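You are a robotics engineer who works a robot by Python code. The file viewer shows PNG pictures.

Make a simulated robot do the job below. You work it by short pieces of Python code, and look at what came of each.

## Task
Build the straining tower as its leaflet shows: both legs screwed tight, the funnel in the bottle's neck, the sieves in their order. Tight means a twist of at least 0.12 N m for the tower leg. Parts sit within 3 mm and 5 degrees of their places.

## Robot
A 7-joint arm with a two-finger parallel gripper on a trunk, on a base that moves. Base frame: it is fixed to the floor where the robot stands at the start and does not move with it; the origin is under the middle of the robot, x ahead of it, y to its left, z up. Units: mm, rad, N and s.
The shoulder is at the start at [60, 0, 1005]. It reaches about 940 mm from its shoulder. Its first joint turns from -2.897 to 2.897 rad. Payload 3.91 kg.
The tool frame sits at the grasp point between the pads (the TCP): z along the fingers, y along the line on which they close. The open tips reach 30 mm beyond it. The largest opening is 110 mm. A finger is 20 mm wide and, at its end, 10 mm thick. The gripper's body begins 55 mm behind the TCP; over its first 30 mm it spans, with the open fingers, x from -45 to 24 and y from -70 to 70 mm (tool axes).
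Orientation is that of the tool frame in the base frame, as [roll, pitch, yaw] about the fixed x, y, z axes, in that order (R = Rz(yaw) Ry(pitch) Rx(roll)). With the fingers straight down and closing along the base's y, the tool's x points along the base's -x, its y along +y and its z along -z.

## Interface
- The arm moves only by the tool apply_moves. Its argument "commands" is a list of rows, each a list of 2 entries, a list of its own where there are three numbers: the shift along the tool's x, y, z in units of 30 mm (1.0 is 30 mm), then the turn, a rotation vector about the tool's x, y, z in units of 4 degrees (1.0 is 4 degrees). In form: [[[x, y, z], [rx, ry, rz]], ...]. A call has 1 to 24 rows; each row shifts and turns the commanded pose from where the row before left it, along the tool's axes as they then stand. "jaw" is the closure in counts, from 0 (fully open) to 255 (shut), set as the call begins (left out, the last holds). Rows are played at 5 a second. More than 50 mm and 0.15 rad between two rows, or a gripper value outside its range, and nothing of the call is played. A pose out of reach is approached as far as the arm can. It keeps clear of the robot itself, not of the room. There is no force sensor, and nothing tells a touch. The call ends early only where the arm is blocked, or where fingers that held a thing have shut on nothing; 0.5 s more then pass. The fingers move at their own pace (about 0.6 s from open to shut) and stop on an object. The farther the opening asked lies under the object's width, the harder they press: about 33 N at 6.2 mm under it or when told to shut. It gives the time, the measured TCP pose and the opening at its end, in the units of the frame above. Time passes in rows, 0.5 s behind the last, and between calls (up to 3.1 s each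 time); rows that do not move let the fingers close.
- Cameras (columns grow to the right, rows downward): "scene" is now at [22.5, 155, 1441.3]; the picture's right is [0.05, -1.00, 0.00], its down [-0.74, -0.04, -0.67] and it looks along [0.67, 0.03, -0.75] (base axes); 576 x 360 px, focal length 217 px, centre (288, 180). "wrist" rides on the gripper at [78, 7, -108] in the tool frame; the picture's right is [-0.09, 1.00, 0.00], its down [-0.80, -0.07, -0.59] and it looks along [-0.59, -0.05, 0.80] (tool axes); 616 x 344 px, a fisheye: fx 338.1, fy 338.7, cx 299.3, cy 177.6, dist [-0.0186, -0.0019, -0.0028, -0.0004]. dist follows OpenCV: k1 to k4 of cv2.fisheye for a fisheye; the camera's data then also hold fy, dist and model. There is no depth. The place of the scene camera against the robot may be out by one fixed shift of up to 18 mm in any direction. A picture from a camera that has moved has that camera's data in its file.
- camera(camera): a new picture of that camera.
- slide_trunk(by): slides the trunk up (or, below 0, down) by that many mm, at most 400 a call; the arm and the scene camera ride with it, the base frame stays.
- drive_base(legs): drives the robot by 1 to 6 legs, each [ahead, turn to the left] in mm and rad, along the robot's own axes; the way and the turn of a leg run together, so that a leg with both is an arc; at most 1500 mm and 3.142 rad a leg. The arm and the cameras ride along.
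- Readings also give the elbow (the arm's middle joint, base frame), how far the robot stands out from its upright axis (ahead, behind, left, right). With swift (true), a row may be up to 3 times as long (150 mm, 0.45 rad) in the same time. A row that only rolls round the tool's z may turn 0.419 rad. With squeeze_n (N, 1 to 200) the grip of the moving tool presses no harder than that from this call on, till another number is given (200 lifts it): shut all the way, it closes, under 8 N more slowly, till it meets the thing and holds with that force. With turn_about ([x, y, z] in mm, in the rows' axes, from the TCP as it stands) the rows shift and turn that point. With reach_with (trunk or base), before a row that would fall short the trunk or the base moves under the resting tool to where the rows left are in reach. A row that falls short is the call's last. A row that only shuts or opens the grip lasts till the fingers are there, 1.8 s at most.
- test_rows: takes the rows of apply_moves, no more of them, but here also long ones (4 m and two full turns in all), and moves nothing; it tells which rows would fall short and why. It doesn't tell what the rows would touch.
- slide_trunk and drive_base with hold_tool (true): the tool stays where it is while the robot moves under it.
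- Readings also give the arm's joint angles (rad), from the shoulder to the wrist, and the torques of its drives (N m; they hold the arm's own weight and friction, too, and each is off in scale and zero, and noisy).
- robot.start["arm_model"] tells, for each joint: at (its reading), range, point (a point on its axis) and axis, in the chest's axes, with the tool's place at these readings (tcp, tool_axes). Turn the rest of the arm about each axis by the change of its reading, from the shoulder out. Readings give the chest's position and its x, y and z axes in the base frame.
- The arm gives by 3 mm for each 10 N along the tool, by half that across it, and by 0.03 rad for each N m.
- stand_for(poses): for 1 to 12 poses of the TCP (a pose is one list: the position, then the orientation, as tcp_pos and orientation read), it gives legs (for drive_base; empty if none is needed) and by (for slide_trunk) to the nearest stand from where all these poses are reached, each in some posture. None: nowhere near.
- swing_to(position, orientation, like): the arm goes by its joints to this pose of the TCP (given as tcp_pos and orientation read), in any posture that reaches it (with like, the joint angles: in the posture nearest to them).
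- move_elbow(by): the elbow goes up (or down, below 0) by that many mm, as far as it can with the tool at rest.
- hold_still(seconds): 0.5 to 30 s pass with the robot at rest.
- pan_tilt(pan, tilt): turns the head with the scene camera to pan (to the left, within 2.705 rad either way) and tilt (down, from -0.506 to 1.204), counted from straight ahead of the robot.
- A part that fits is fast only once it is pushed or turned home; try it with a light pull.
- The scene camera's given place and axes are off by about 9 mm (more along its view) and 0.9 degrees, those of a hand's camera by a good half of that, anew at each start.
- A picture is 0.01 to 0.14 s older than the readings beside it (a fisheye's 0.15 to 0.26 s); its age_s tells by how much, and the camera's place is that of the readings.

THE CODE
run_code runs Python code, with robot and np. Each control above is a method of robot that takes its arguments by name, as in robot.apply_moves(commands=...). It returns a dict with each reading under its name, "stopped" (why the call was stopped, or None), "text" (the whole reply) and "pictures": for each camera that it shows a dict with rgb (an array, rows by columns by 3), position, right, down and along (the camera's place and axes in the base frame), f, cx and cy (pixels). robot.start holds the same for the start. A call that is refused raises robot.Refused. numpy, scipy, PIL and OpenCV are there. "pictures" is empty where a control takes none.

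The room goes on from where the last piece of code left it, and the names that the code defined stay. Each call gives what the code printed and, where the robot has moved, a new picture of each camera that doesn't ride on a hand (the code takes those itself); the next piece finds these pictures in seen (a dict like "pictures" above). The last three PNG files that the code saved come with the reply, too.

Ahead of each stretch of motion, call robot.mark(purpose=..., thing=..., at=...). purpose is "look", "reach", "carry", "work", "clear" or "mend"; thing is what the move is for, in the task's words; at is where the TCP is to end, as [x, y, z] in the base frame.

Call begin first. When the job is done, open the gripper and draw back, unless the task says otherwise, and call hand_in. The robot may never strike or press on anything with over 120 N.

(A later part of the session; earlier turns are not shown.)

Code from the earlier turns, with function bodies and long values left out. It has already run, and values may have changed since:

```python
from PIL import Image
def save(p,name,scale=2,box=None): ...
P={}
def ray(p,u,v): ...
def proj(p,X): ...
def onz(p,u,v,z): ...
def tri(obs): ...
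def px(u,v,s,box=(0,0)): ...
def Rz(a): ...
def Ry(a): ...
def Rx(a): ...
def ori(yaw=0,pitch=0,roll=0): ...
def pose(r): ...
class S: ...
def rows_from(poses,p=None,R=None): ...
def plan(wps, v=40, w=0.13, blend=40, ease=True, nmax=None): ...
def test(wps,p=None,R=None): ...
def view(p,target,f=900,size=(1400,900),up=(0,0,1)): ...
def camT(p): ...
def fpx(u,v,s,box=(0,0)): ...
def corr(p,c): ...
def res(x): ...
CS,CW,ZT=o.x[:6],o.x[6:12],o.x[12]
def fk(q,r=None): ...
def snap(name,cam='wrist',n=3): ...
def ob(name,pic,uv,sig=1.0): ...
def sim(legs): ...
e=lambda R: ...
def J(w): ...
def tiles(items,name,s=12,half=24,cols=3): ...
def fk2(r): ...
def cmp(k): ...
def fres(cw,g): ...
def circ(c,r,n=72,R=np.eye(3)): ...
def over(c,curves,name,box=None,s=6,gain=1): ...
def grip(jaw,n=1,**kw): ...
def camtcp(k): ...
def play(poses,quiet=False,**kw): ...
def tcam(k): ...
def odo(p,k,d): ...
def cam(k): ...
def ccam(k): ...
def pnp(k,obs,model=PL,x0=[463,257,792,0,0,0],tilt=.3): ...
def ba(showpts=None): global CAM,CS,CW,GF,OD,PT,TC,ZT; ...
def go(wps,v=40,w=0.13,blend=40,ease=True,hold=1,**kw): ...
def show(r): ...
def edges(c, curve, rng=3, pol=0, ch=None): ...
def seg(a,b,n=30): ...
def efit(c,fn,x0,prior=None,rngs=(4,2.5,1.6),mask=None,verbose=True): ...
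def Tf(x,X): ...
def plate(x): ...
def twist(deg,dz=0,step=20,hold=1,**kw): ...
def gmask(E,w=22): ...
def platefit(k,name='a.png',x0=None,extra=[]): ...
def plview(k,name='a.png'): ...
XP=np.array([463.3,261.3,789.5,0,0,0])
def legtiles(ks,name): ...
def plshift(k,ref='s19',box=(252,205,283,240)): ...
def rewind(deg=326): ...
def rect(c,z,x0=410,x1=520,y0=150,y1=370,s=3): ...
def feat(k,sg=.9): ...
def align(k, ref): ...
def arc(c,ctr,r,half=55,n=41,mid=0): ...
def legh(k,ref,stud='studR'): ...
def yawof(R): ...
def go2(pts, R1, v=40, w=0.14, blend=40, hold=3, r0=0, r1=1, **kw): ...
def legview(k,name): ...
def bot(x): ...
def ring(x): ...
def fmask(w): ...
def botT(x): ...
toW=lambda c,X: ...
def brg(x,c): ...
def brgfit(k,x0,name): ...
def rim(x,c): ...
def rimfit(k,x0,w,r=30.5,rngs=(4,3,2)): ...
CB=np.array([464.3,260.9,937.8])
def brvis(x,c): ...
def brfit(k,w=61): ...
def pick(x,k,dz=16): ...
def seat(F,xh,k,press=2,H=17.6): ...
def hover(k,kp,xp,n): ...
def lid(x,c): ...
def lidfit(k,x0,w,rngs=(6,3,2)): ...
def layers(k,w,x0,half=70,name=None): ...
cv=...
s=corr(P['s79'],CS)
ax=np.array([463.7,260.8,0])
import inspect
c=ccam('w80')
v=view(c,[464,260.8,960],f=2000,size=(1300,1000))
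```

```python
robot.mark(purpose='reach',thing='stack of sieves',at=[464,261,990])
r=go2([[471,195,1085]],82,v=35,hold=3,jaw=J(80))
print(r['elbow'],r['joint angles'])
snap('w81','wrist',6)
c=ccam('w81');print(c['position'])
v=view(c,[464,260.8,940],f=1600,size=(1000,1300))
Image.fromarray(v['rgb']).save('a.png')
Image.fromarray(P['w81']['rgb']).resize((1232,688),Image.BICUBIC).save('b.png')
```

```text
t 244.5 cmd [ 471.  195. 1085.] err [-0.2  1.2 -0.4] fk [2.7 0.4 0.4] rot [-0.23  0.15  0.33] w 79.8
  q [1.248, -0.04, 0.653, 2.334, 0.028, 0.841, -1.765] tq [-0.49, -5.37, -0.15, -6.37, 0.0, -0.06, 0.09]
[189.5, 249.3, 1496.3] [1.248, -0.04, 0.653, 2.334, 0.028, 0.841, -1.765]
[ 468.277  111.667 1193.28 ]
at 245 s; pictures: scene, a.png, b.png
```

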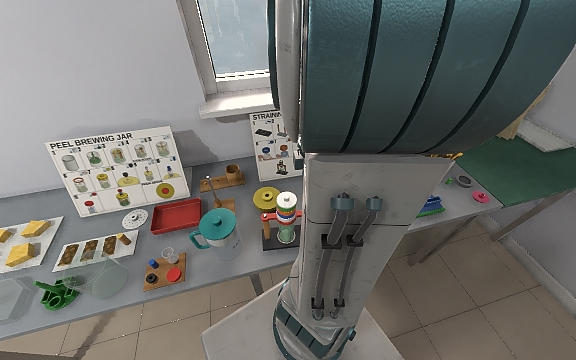

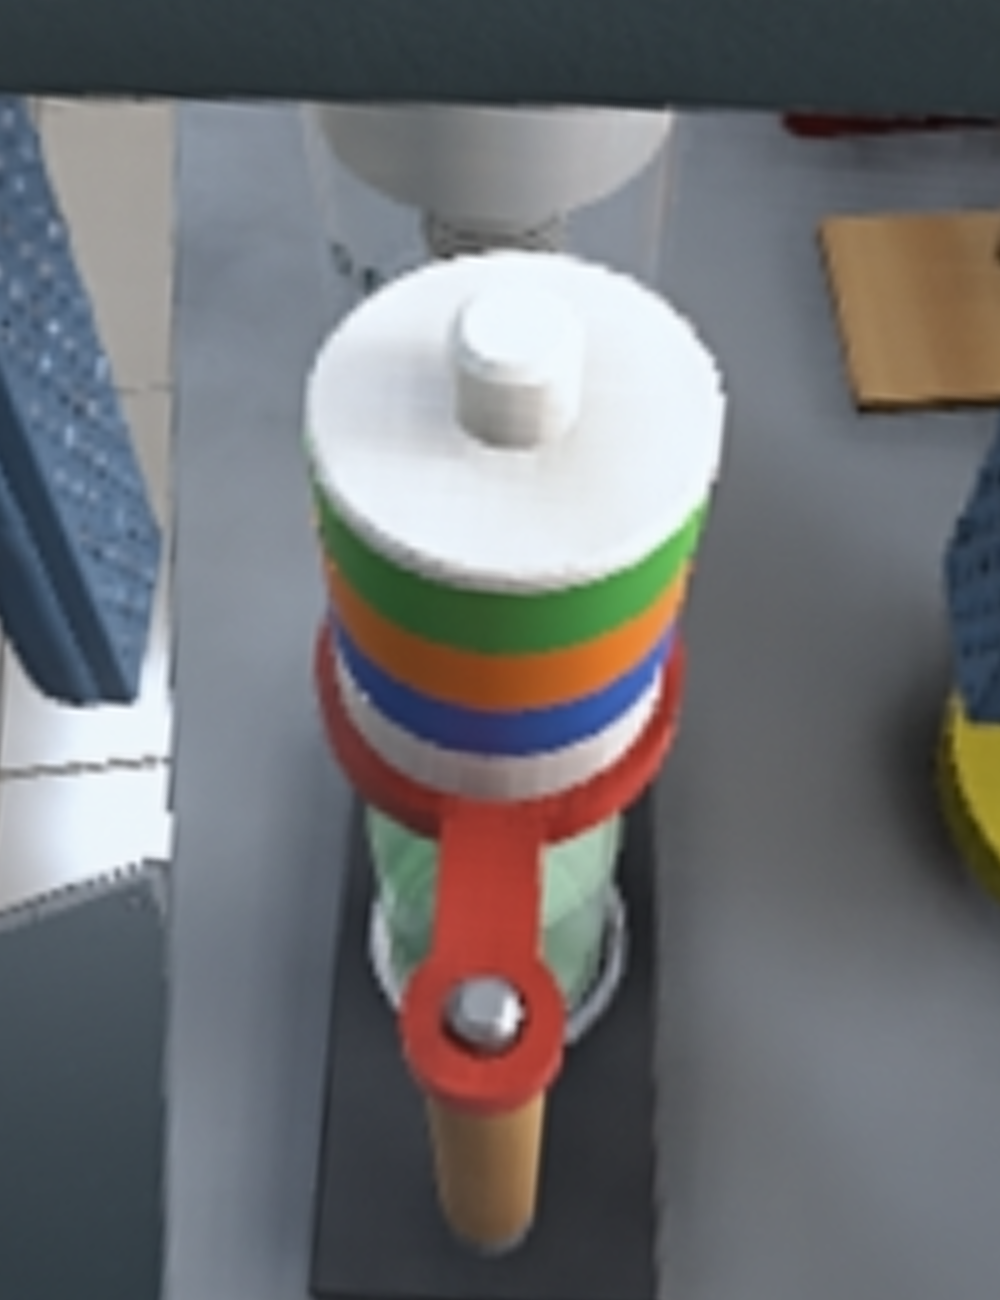

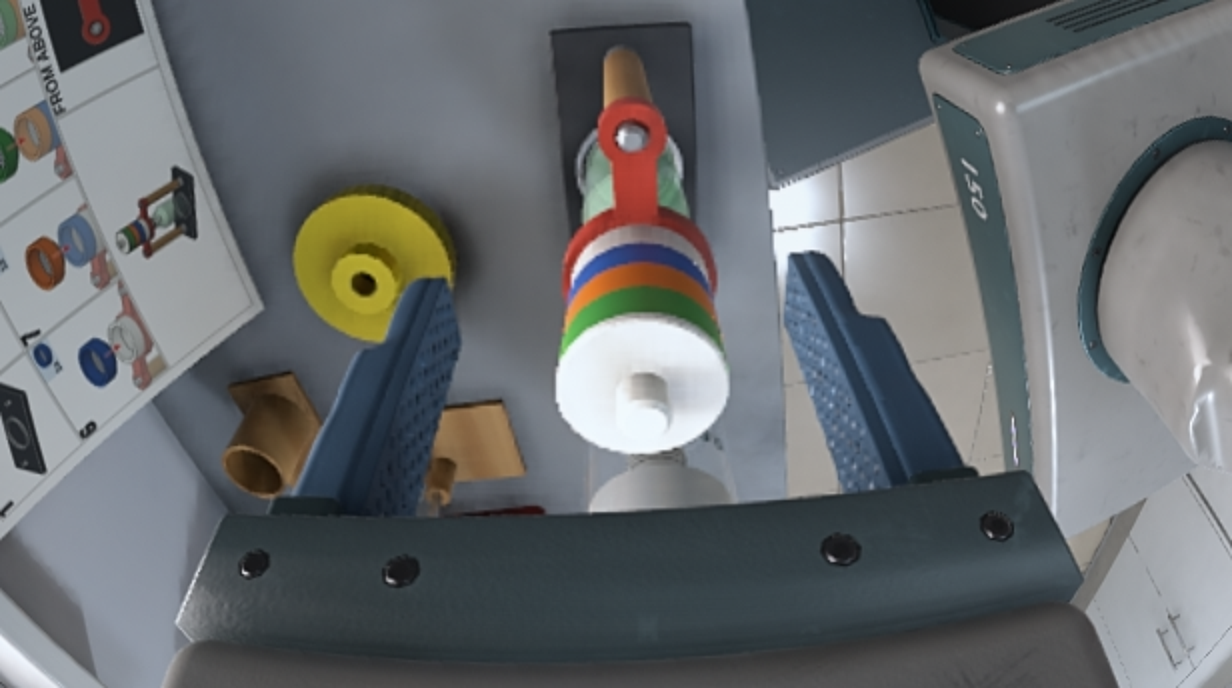

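```python
c=ccam('w81');mk=fmask(80)
cv=[]
# every centre is fitted in x and y at its known height and radius
def fit1(name,fn,x0):
    x=efit(c,fn,x0,mask=mk,rngs=(4,2.5,1.5),verbose=False);print(name,x.round(2));cv.extend(fn(x));return x
fit1('boss',lambda x:[arc(c,np.r_[x[:2],937.8],x[2],50,21,85),arc(c,np.r_[x[:2],937.8],x[2],50,21,-85)],[464,193.5,13.4])
fit1('hole',lambda x:[arc(c,np.r_[x[:2],937.8],x[2],90,21,0)],[464,193.5,6.9])
fit1('pin',lambda x:[arc(c,np.r_[x[:2],941],x[2],110,21,0)],[464,193.5,5.8])
fit1('ring',lambda x:[arc(c,np.r_[x[:2],937.8],33.5,15,15,80),arc(c,np.r_[x[:2],937.8],33.5,15,15,-80),arc(c,np.r_[x[:2],925.5],33.5,22,15,45),arc(c,np.r_[x[:2],925.5],33.5,22,15,-45)],[464,261])
for i in range(5):
    fit1('edge%d'%i,lambda x:[arc(c,np.r_[x,937.8+17.55*i],29.8,70,41)],[464+.6*i,261])
fit1('lid',lambda x:lid(np.r_[x[:2],1011.3,x[2],3.3],c),[466,261,30])
fit1('platering',lambda x:[arc(c,np.r_[x[0],261,795],x[1],25,15,65),arc(c,np.r_[x[0],261,795],x[1],25,15,-65)],[464,34])
ys=np.linspace(178,285,40)
fit1('plate',lambda x:[np.c_[x[0]+s*x[1]+x[2]*(ys-261),ys,ys*0+789.5] for s in (-1,1)],[464,41,0])
fit1('legfoot',lambda x:[arc(c,np.r_[x[:2],790],x[2],80,21,0)],[464,193.5,11])
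cv.append(np.array([[464,261,z] for z in np.linspace(790,1030,40)]))
over(c,cv,'a.png',(255,0,385,235),6)
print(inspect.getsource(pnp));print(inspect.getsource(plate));print(XP)
```

```text
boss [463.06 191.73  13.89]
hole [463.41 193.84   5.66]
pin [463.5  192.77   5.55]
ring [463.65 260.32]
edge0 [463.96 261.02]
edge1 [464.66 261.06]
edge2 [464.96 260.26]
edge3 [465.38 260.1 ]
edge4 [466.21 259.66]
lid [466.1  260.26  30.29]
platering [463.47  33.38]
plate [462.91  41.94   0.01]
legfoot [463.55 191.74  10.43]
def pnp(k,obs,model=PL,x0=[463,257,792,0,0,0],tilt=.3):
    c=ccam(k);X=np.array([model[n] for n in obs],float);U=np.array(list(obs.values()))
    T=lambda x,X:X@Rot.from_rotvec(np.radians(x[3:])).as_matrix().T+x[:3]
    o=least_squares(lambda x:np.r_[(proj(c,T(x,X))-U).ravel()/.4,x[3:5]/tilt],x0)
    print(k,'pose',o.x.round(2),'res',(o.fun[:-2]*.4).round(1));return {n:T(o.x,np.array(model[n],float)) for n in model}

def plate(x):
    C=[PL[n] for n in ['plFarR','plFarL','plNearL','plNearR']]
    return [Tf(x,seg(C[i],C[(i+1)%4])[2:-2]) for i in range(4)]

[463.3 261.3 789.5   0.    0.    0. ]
at 245 s; pictures: a.png
```

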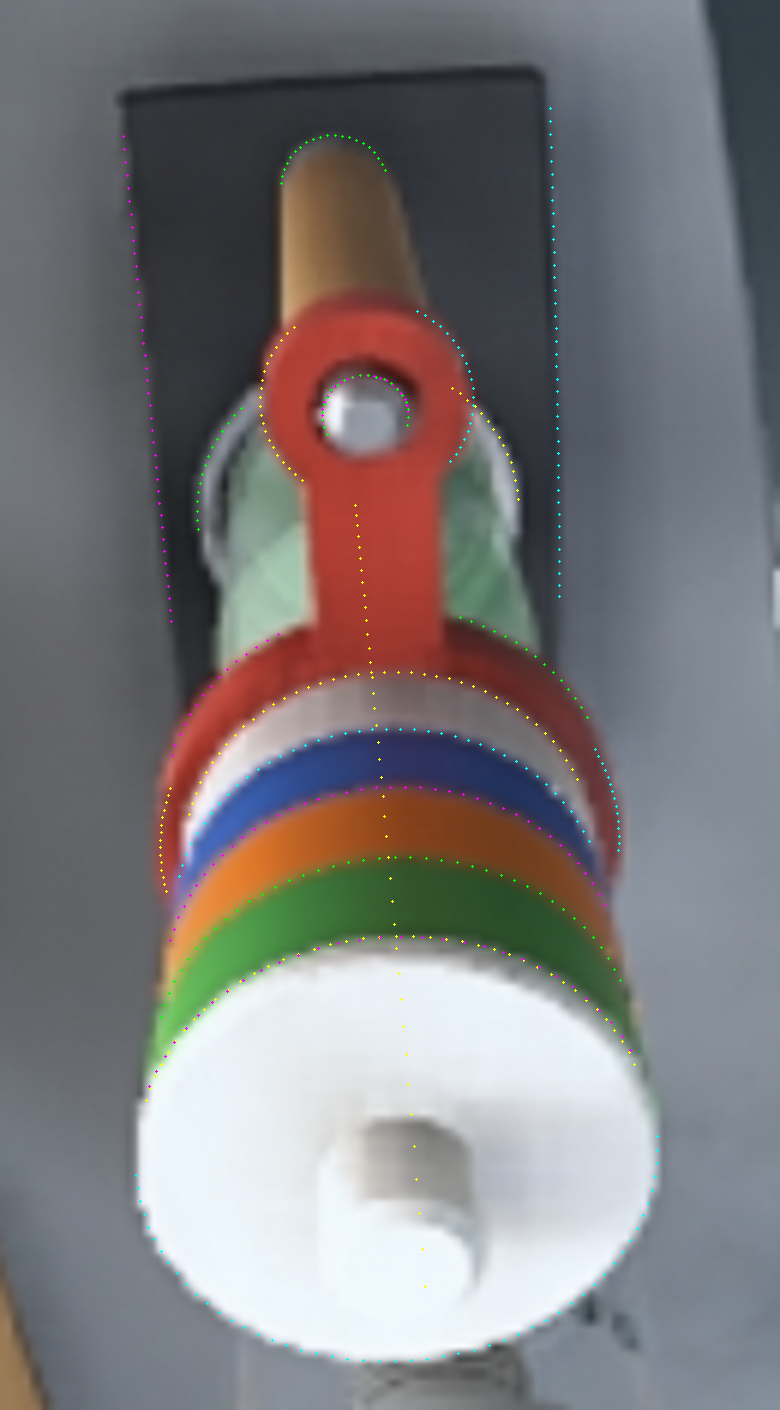

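```python
r=go2([[463.7,260.8,1066],[463.7,260.8,989]],-8,v=25,blend=20,r1=.6,hold=3)
snap('w82','wrist',6)
c=ccam('w82');print(c['position'])
mk=fmask(80);cv=[]
fit1('ring',lambda x:[arc(c,np.r_[x[:2],937.8],33.5,25,21,50),arc(c,np.r_[x[:2],937.8],33.5,25,21,-50)],[463.7,261])
for i in range(5):
    fit1('edge%d'%i,lambda x:[arc(c,np.r_[x,937.8+17.55*i],29.8,58,41)],[464+.55*i,261-.2*i])
fit1('lid',lambda x:lid(np.r_[x[:2],1011.3,x[2],3.3],c),[466,260.5,30])
ys=np.linspace(209,224,15)
fit1('arm',lambda x:[np.c_[x[0]+s*x[1]+0*ys,ys,ys*0+937.8] for s in (-1,1)],[463.5,8.6])
over(c,cv,'a.png',(150,0,480,270),4)
```

```text
t 246.8 cmd [463.7 260.8 989. ] err [-1.2  1.4  0. ] fk [2.4 0.8 0.9] rot [-0.1   0.11  0.54] w 79.8
  q [1.127, 0.232, 0.819, 2.477, -0.342, 0.532, -1.04] tq [0.03, -8.54, 1.01, -4.74, 0.05, 0.05, 0.01]
[ 449.544  178.509 1097.185]
ring [463.8  260.16]
edge0 [464.14 261.09]
edge1 [464.7  260.79]
edge2 [465.1  260.14]
edge3 [465.7  259.81]
edge4 [466.29 259.55]
lid [466.46 260.14  30.31]
arm [463.38   8.86]
at 247 s; pictures: scene, a.png
```

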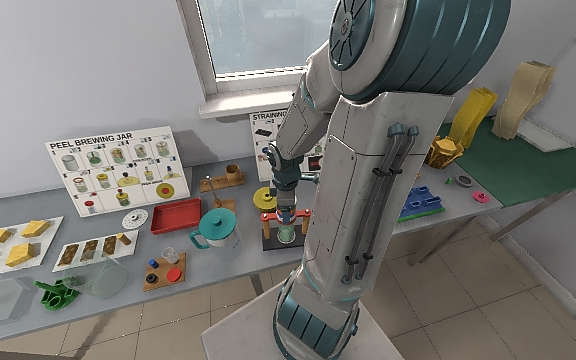

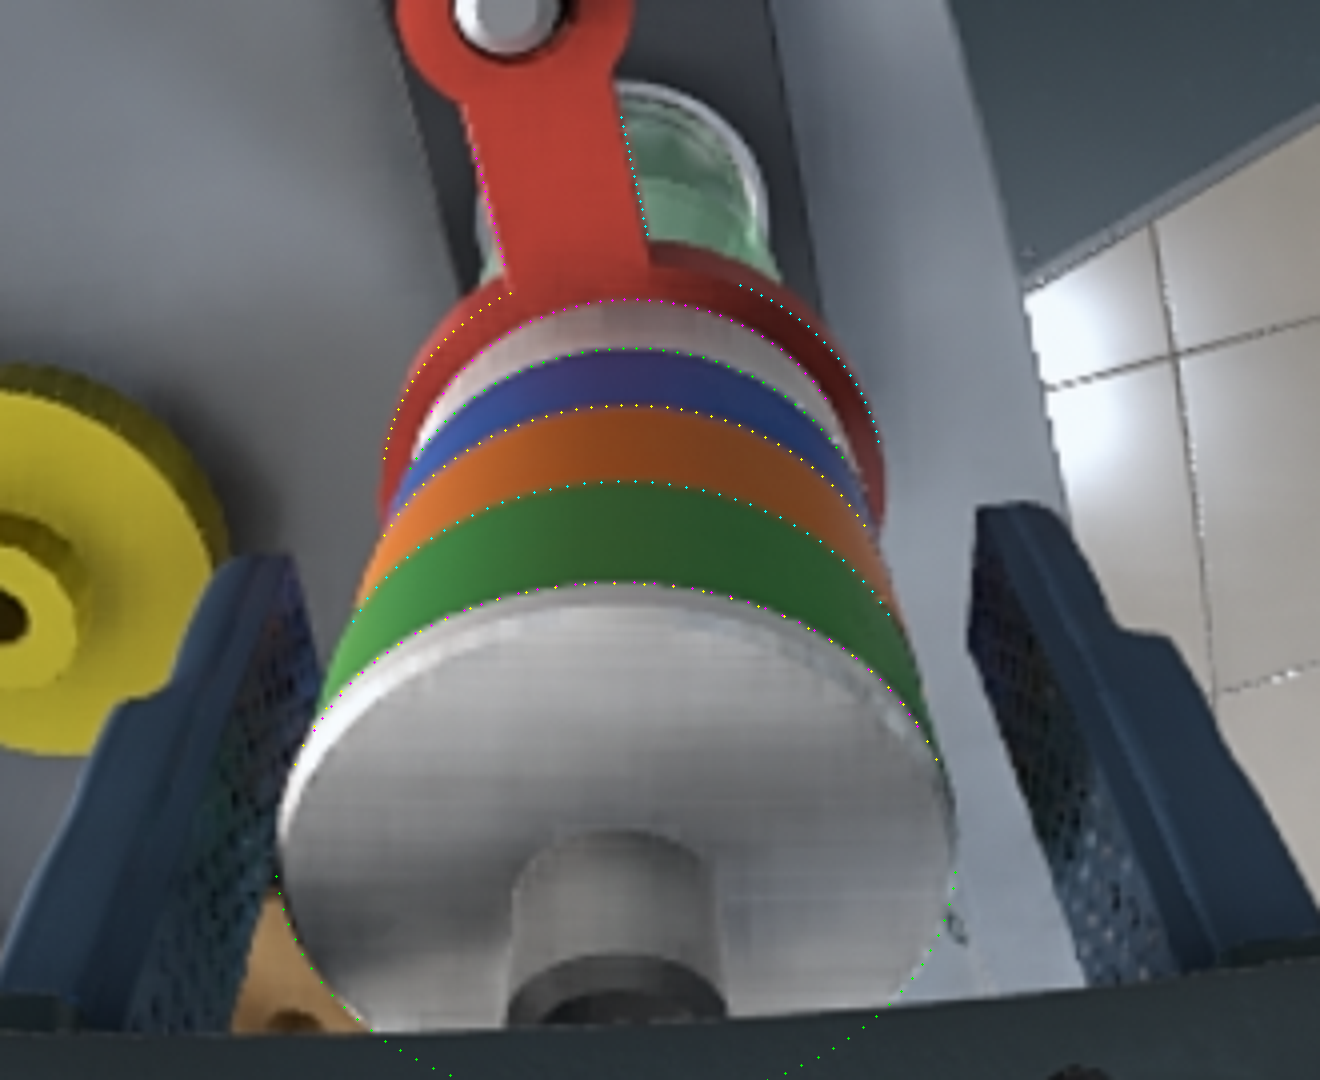

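```python
robot.mark(purpose='work',thing='stack of sieves',at=[463.7,260.8,989])
r=grip(255,4,squeeze_n=5)
def meas(k,w):
    global c,mk,cv
    c=ccam(k);mk=fmask(w);cv=[]
    fit1('ring',lambda x:[arc(c,np.r_[x[:2],937.8],33.5,25,21,50),arc(c,np.r_[x[:2],937.8],33.5,25,21,-50)],[463.7,261])
    for i in range(5):
        fit1('edge%d'%i,lambda x:[arc(c,np.r_[x,937.8+17.55*i],29.8,55,41)],[464,261-.2*i])
    fit1('lid',lambda x:lid(np.r_[x[:2],1011.3,x[2],3.3],c),[464,260.5,30])
snap('w83','wrist',6);meas('w83',60)
over(c,cv,'a.png',(150,0,480,270),4)
```

```text
t 249.2 cmd [463.7 260.8 989. ] err [-1.1  1.5 -0.1] fk [2.4 0.3 0.9] rot [-0.17  0.06  0.54] w 59.7
  q [1.126, 0.232, 0.817, 2.477, -0.344, 0.532, -1.038] tq [-0.22, -7.8, 0.93, -4.43, -0.05, 0.02, 0.04]
ring [463.54 260.07]
edge0 [463.78 261.15]
edge1 [463.77 260.98]
edge2 [463.74 260.42]
edge3 [463.73 260.17]
edge4 [463.71 260.1 ]
lid [463.95 260.81  30.51]
at 249 s; pictures: scene, a.png
```

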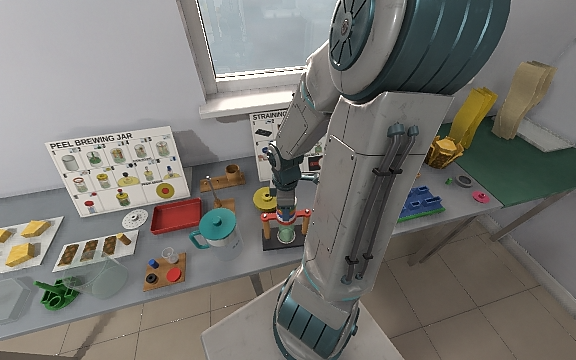

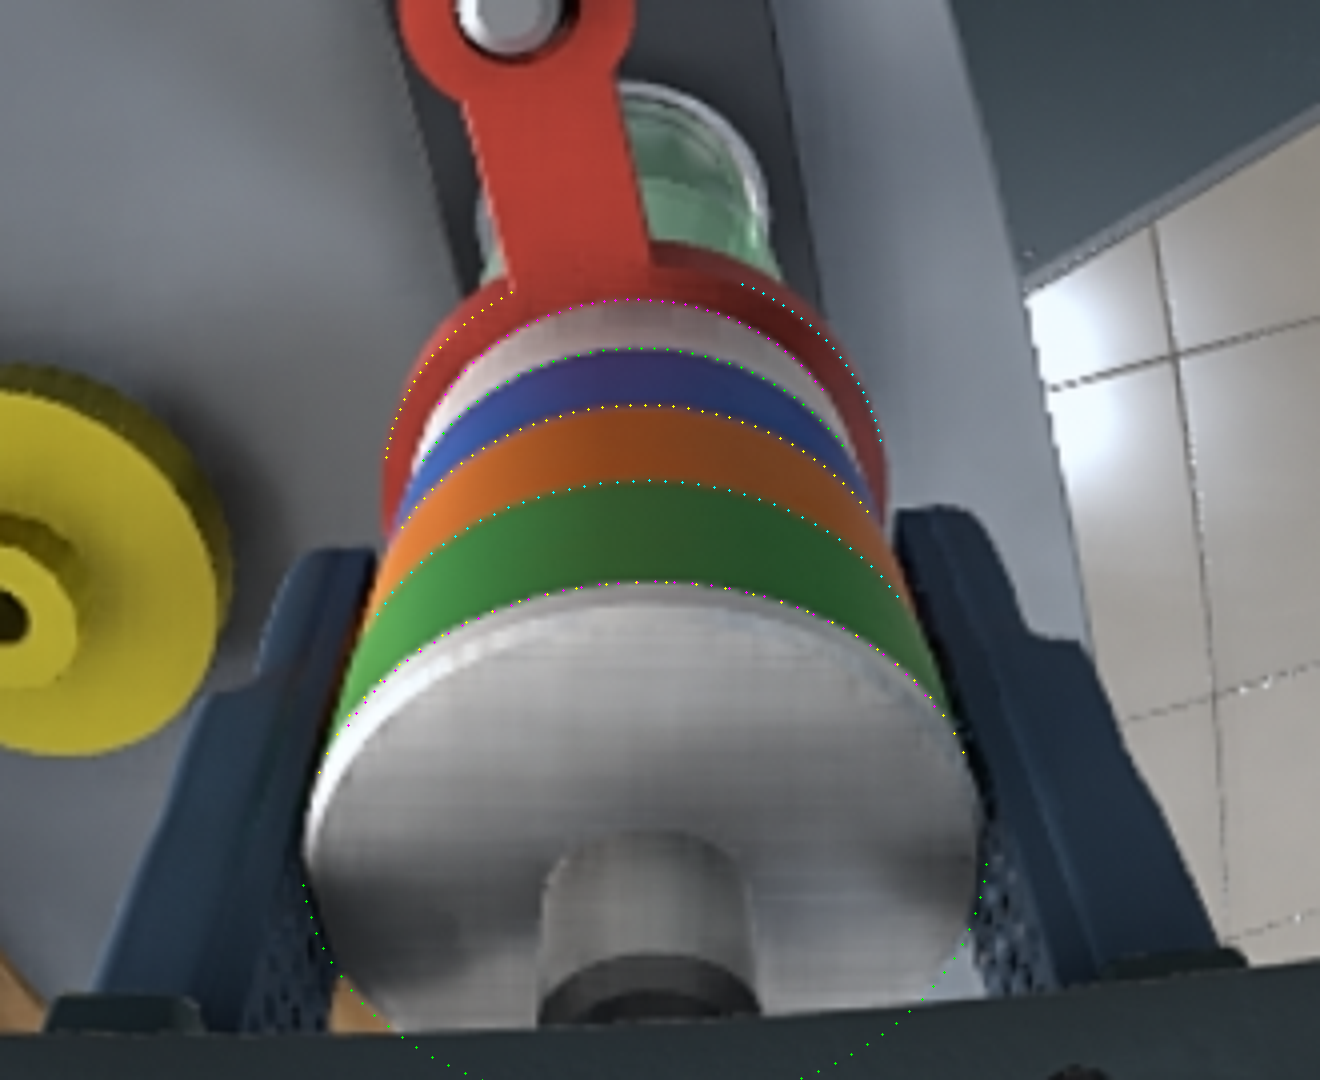

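```python
robot.mark(purpose='clear',thing='stack of sieves',at=[465,140,1110])
r=grip(0,1,squeeze_n=200)
snap('w84','wrist',6);meas('w84',109)
over(c,cv,'a.png',(150,0,480,270),4)
```

```text
t 250.0 cmd [463.7 260.8 989. ] err [-1.1  1.5 -0.2] fk [2.3 0.4 0.4] rot [-0.17  0.06  0.54] w 109.9
  q [1.126, 0.234, 0.817, 2.477, -0.344, 0.532, -1.038] tq [-0.06, -7.86, 1.07, -4.47, -0.03, 0.0, 0.04]
ring [463.53 260.13]
edge0 [463.8  261.15]
edge1 [463.82 260.95]
edge2 [463.83 260.38]
edge3 [463.8  260.12]
edge4 [463.86 259.99]
lid [463.92 260.72  30.43]
at 250 s; pictures: scene, a.png
```

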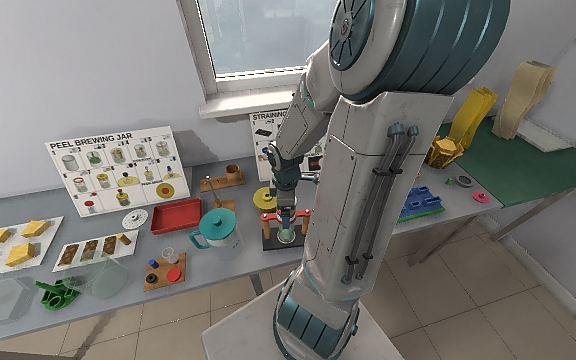

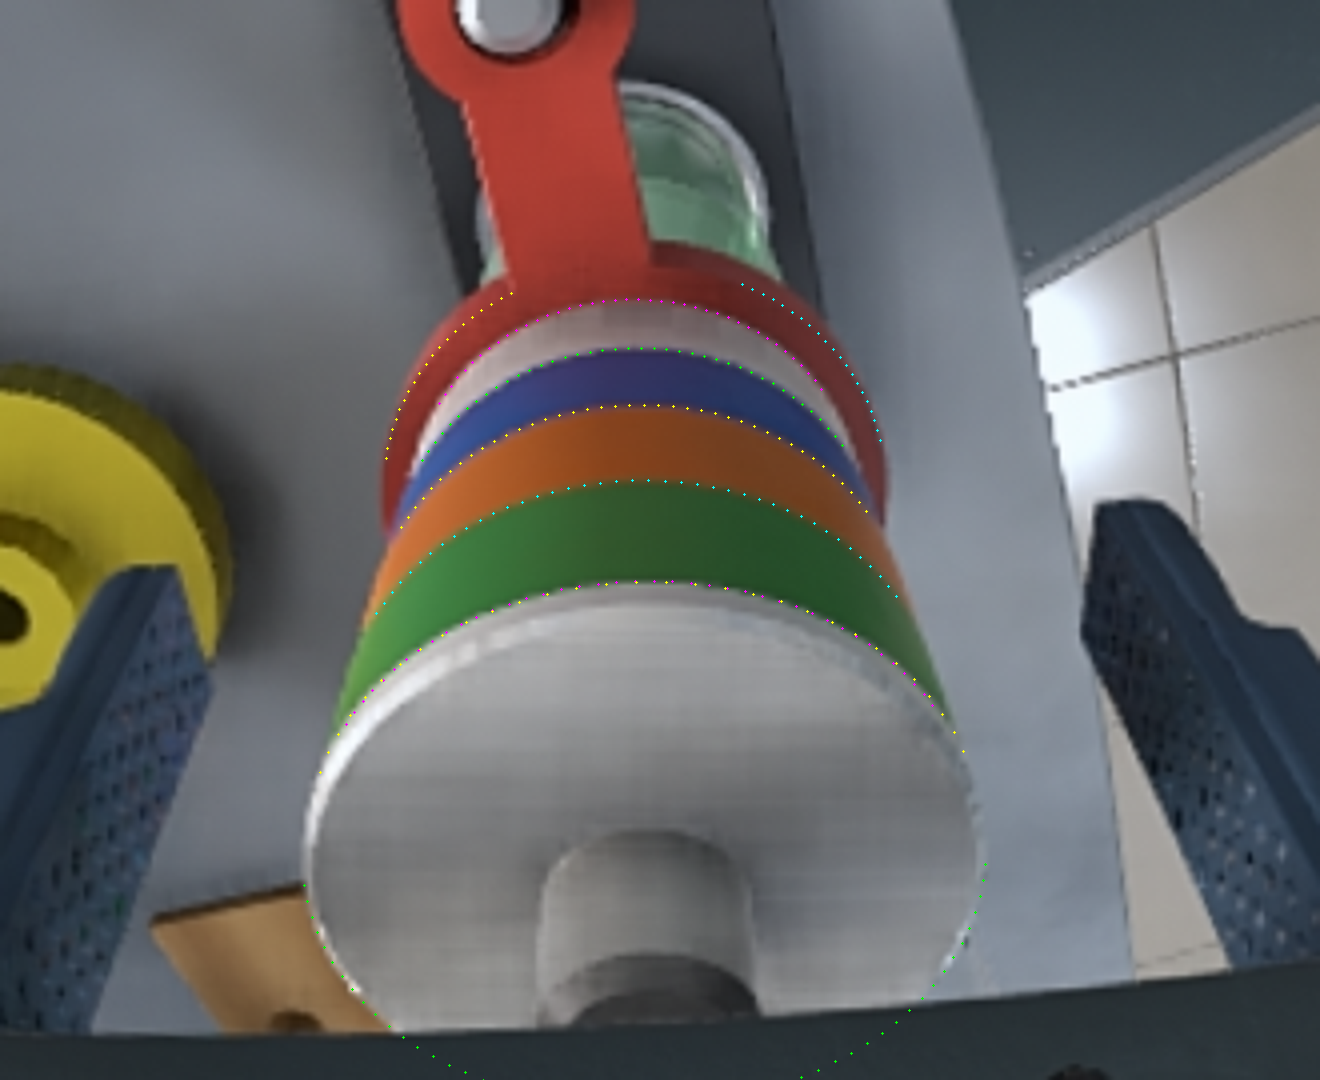

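```python
r=go2([[463.7,260.8,1095],[465,140,1110]],0,v=35,blend=25,hold=3)
snap('w85','wrist',6);snap('s85','scene',6)
c=ccam('w85');mk=fmask(109);cv=[]
fit1('pin',lambda x:[arc(c,np.r_[x[:2],941],x[2],110,21,0)],[464,193.5,5.8])
fit1('ring',lambda x:[arc(c,np.r_[x[:2],937.8],33.5,15,15,80),arc(c,np.r_[x[:2],937.8],33.5,15,15,-80),arc(c,np.r_[x[:2],925.5],33.5,22,15,45),arc(c,np.r_[x[:2],925.5],33.5,22,15,-45)],[464,261])
for i in range(5):
    fit1('edge%d'%i,lambda x:[arc(c,np.r_[x,937.8+17.55*i],29.8,70,41)],[464,261])
fit1('lid',lambda x:lid(np.r_[x[:2],1011.3,x[2],3.3],c),[464,261,30])
v=view(c,[464,260.8,910],f=1900,size=(900,1200))
Image.fromarray(v['rgb']).save('a.png')
Image.fromarray(P['w85']['rgb']).resize((1232,688),Image.BICUBIC).save('b.png')
Image.fromarray(P['s85']['rgb']).resize((1728,1080),Image.BICUBIC).save('c.png')
```

```text
t 252.3 cmd [ 465.  140. 1110.] err [-1.  -0.1 -1. ] fk [3.3 0.  0.2] rot [-0.11  0.05  0.54] w 109.9
  q [1.4, -0.065, 0.62, 2.272, 0.045, 0.923, -1.824] tq [-0.3, -5.98, -0.42, -6.46, -0.08, -0.1, 0.07]
pin [463.33 193.85   5.75]
ring [462.96 260.61]
edge0 [463.26 261.28]
edge1 [463.12 261.65]
edge2 [463.22 261.01]
edge3 [463.01 261.15]
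edge4 [465.31 262.95]
lid [463.33 261.33  30.22]
at 252 s; pictures: scene, a.png, b.png, c.png
```

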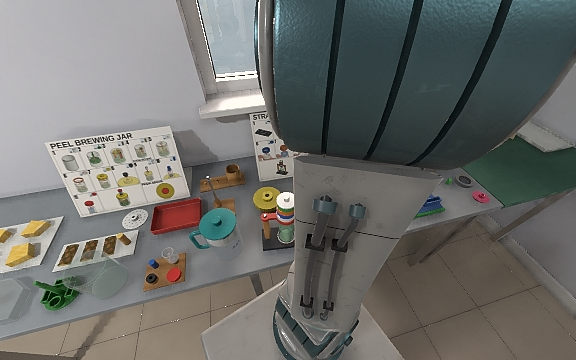

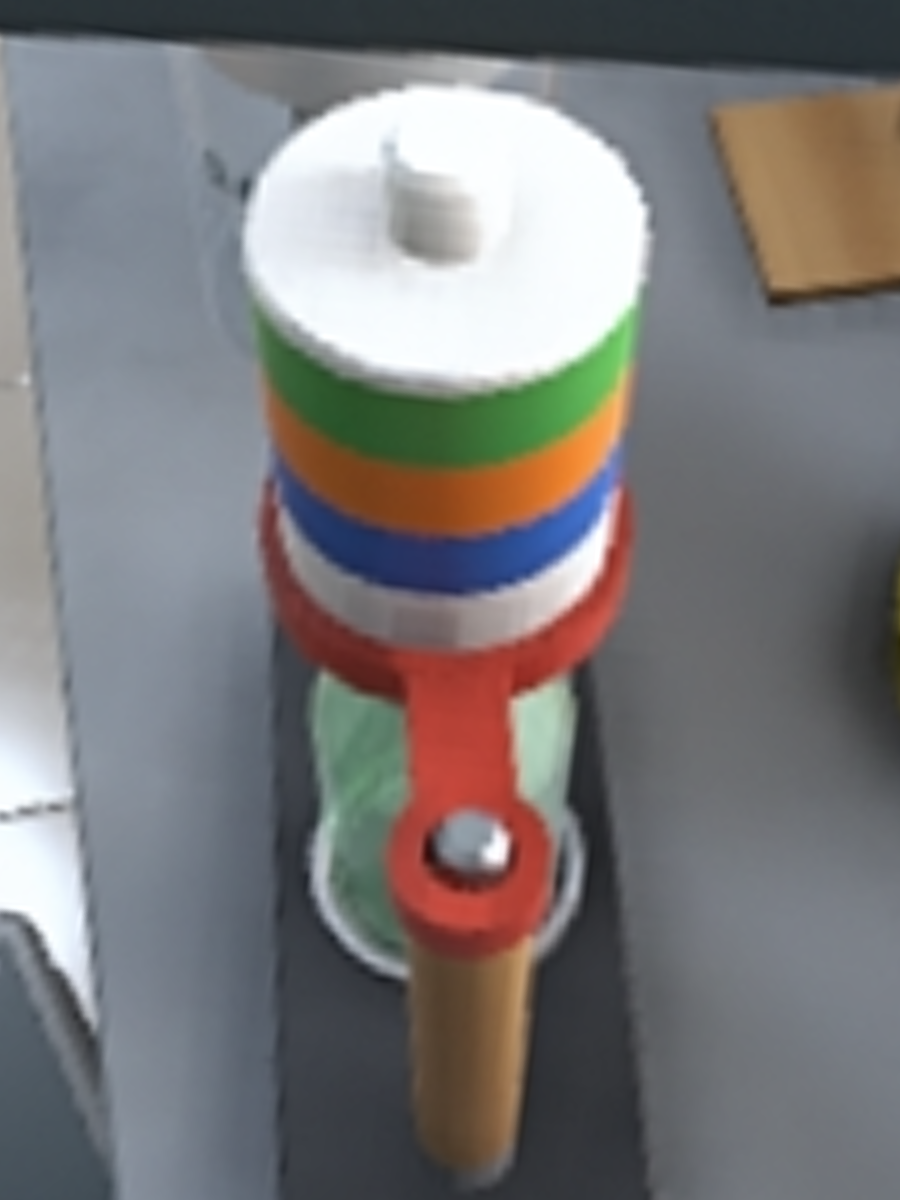

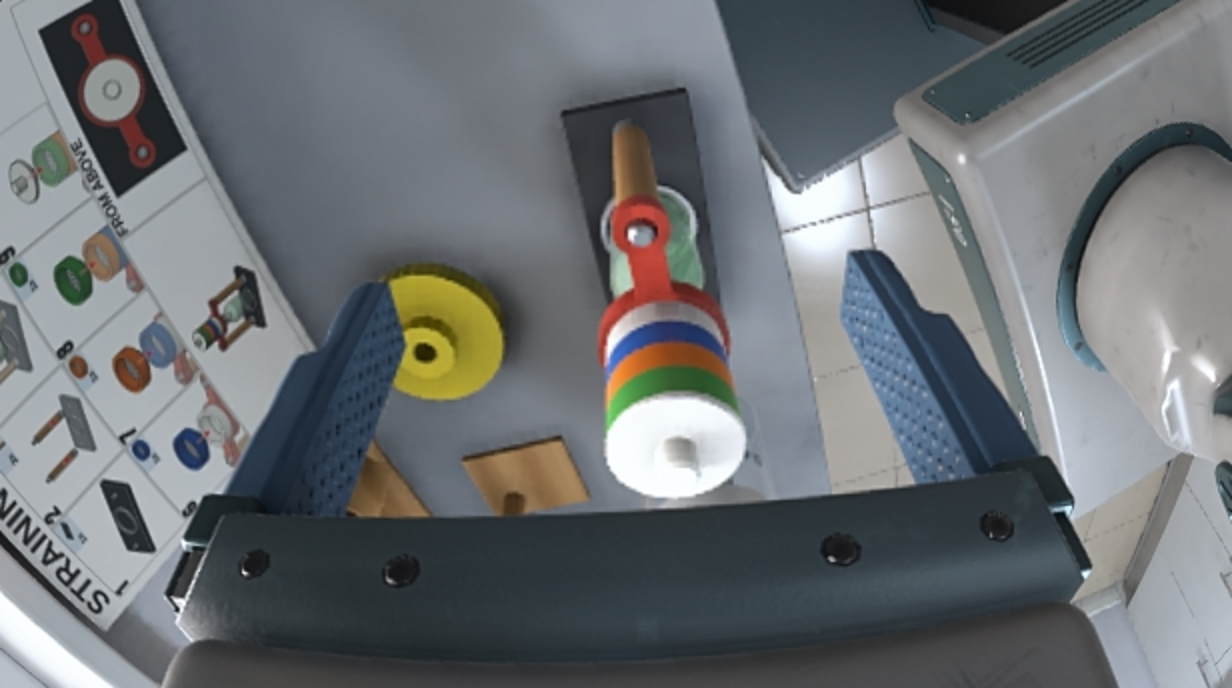

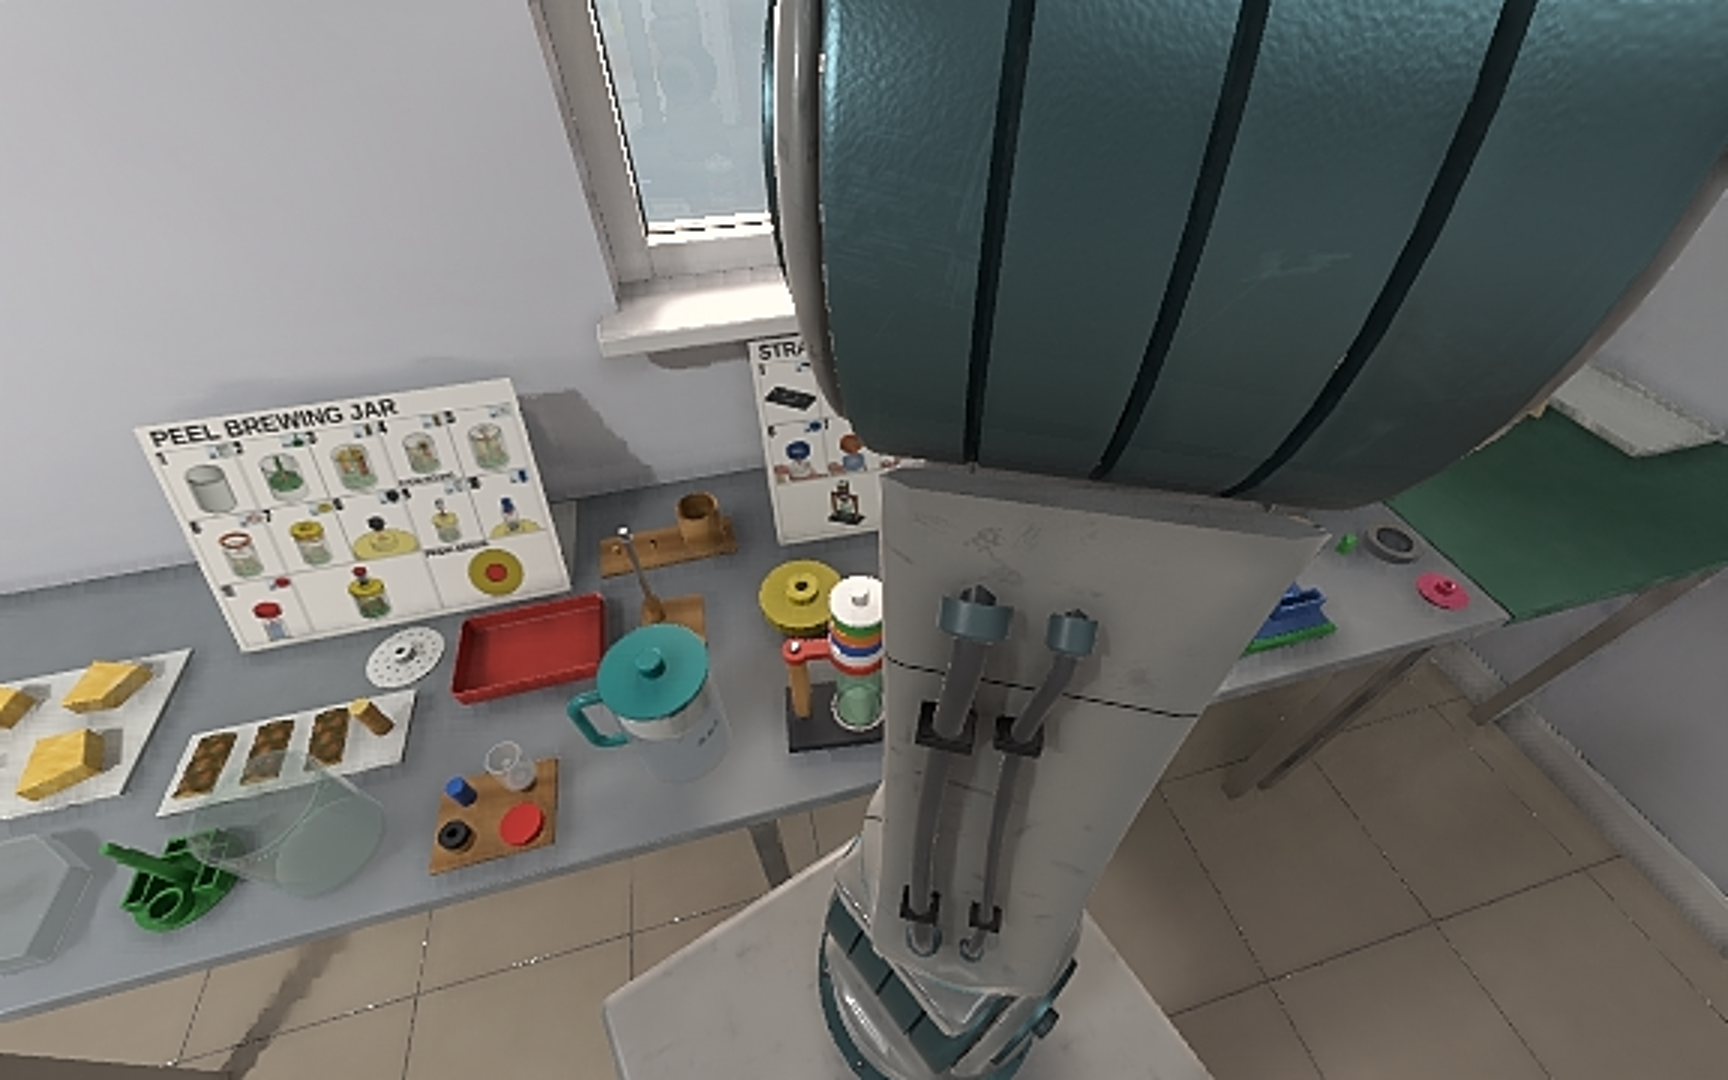

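Request:
hand_in()

```text
Handed in.
```

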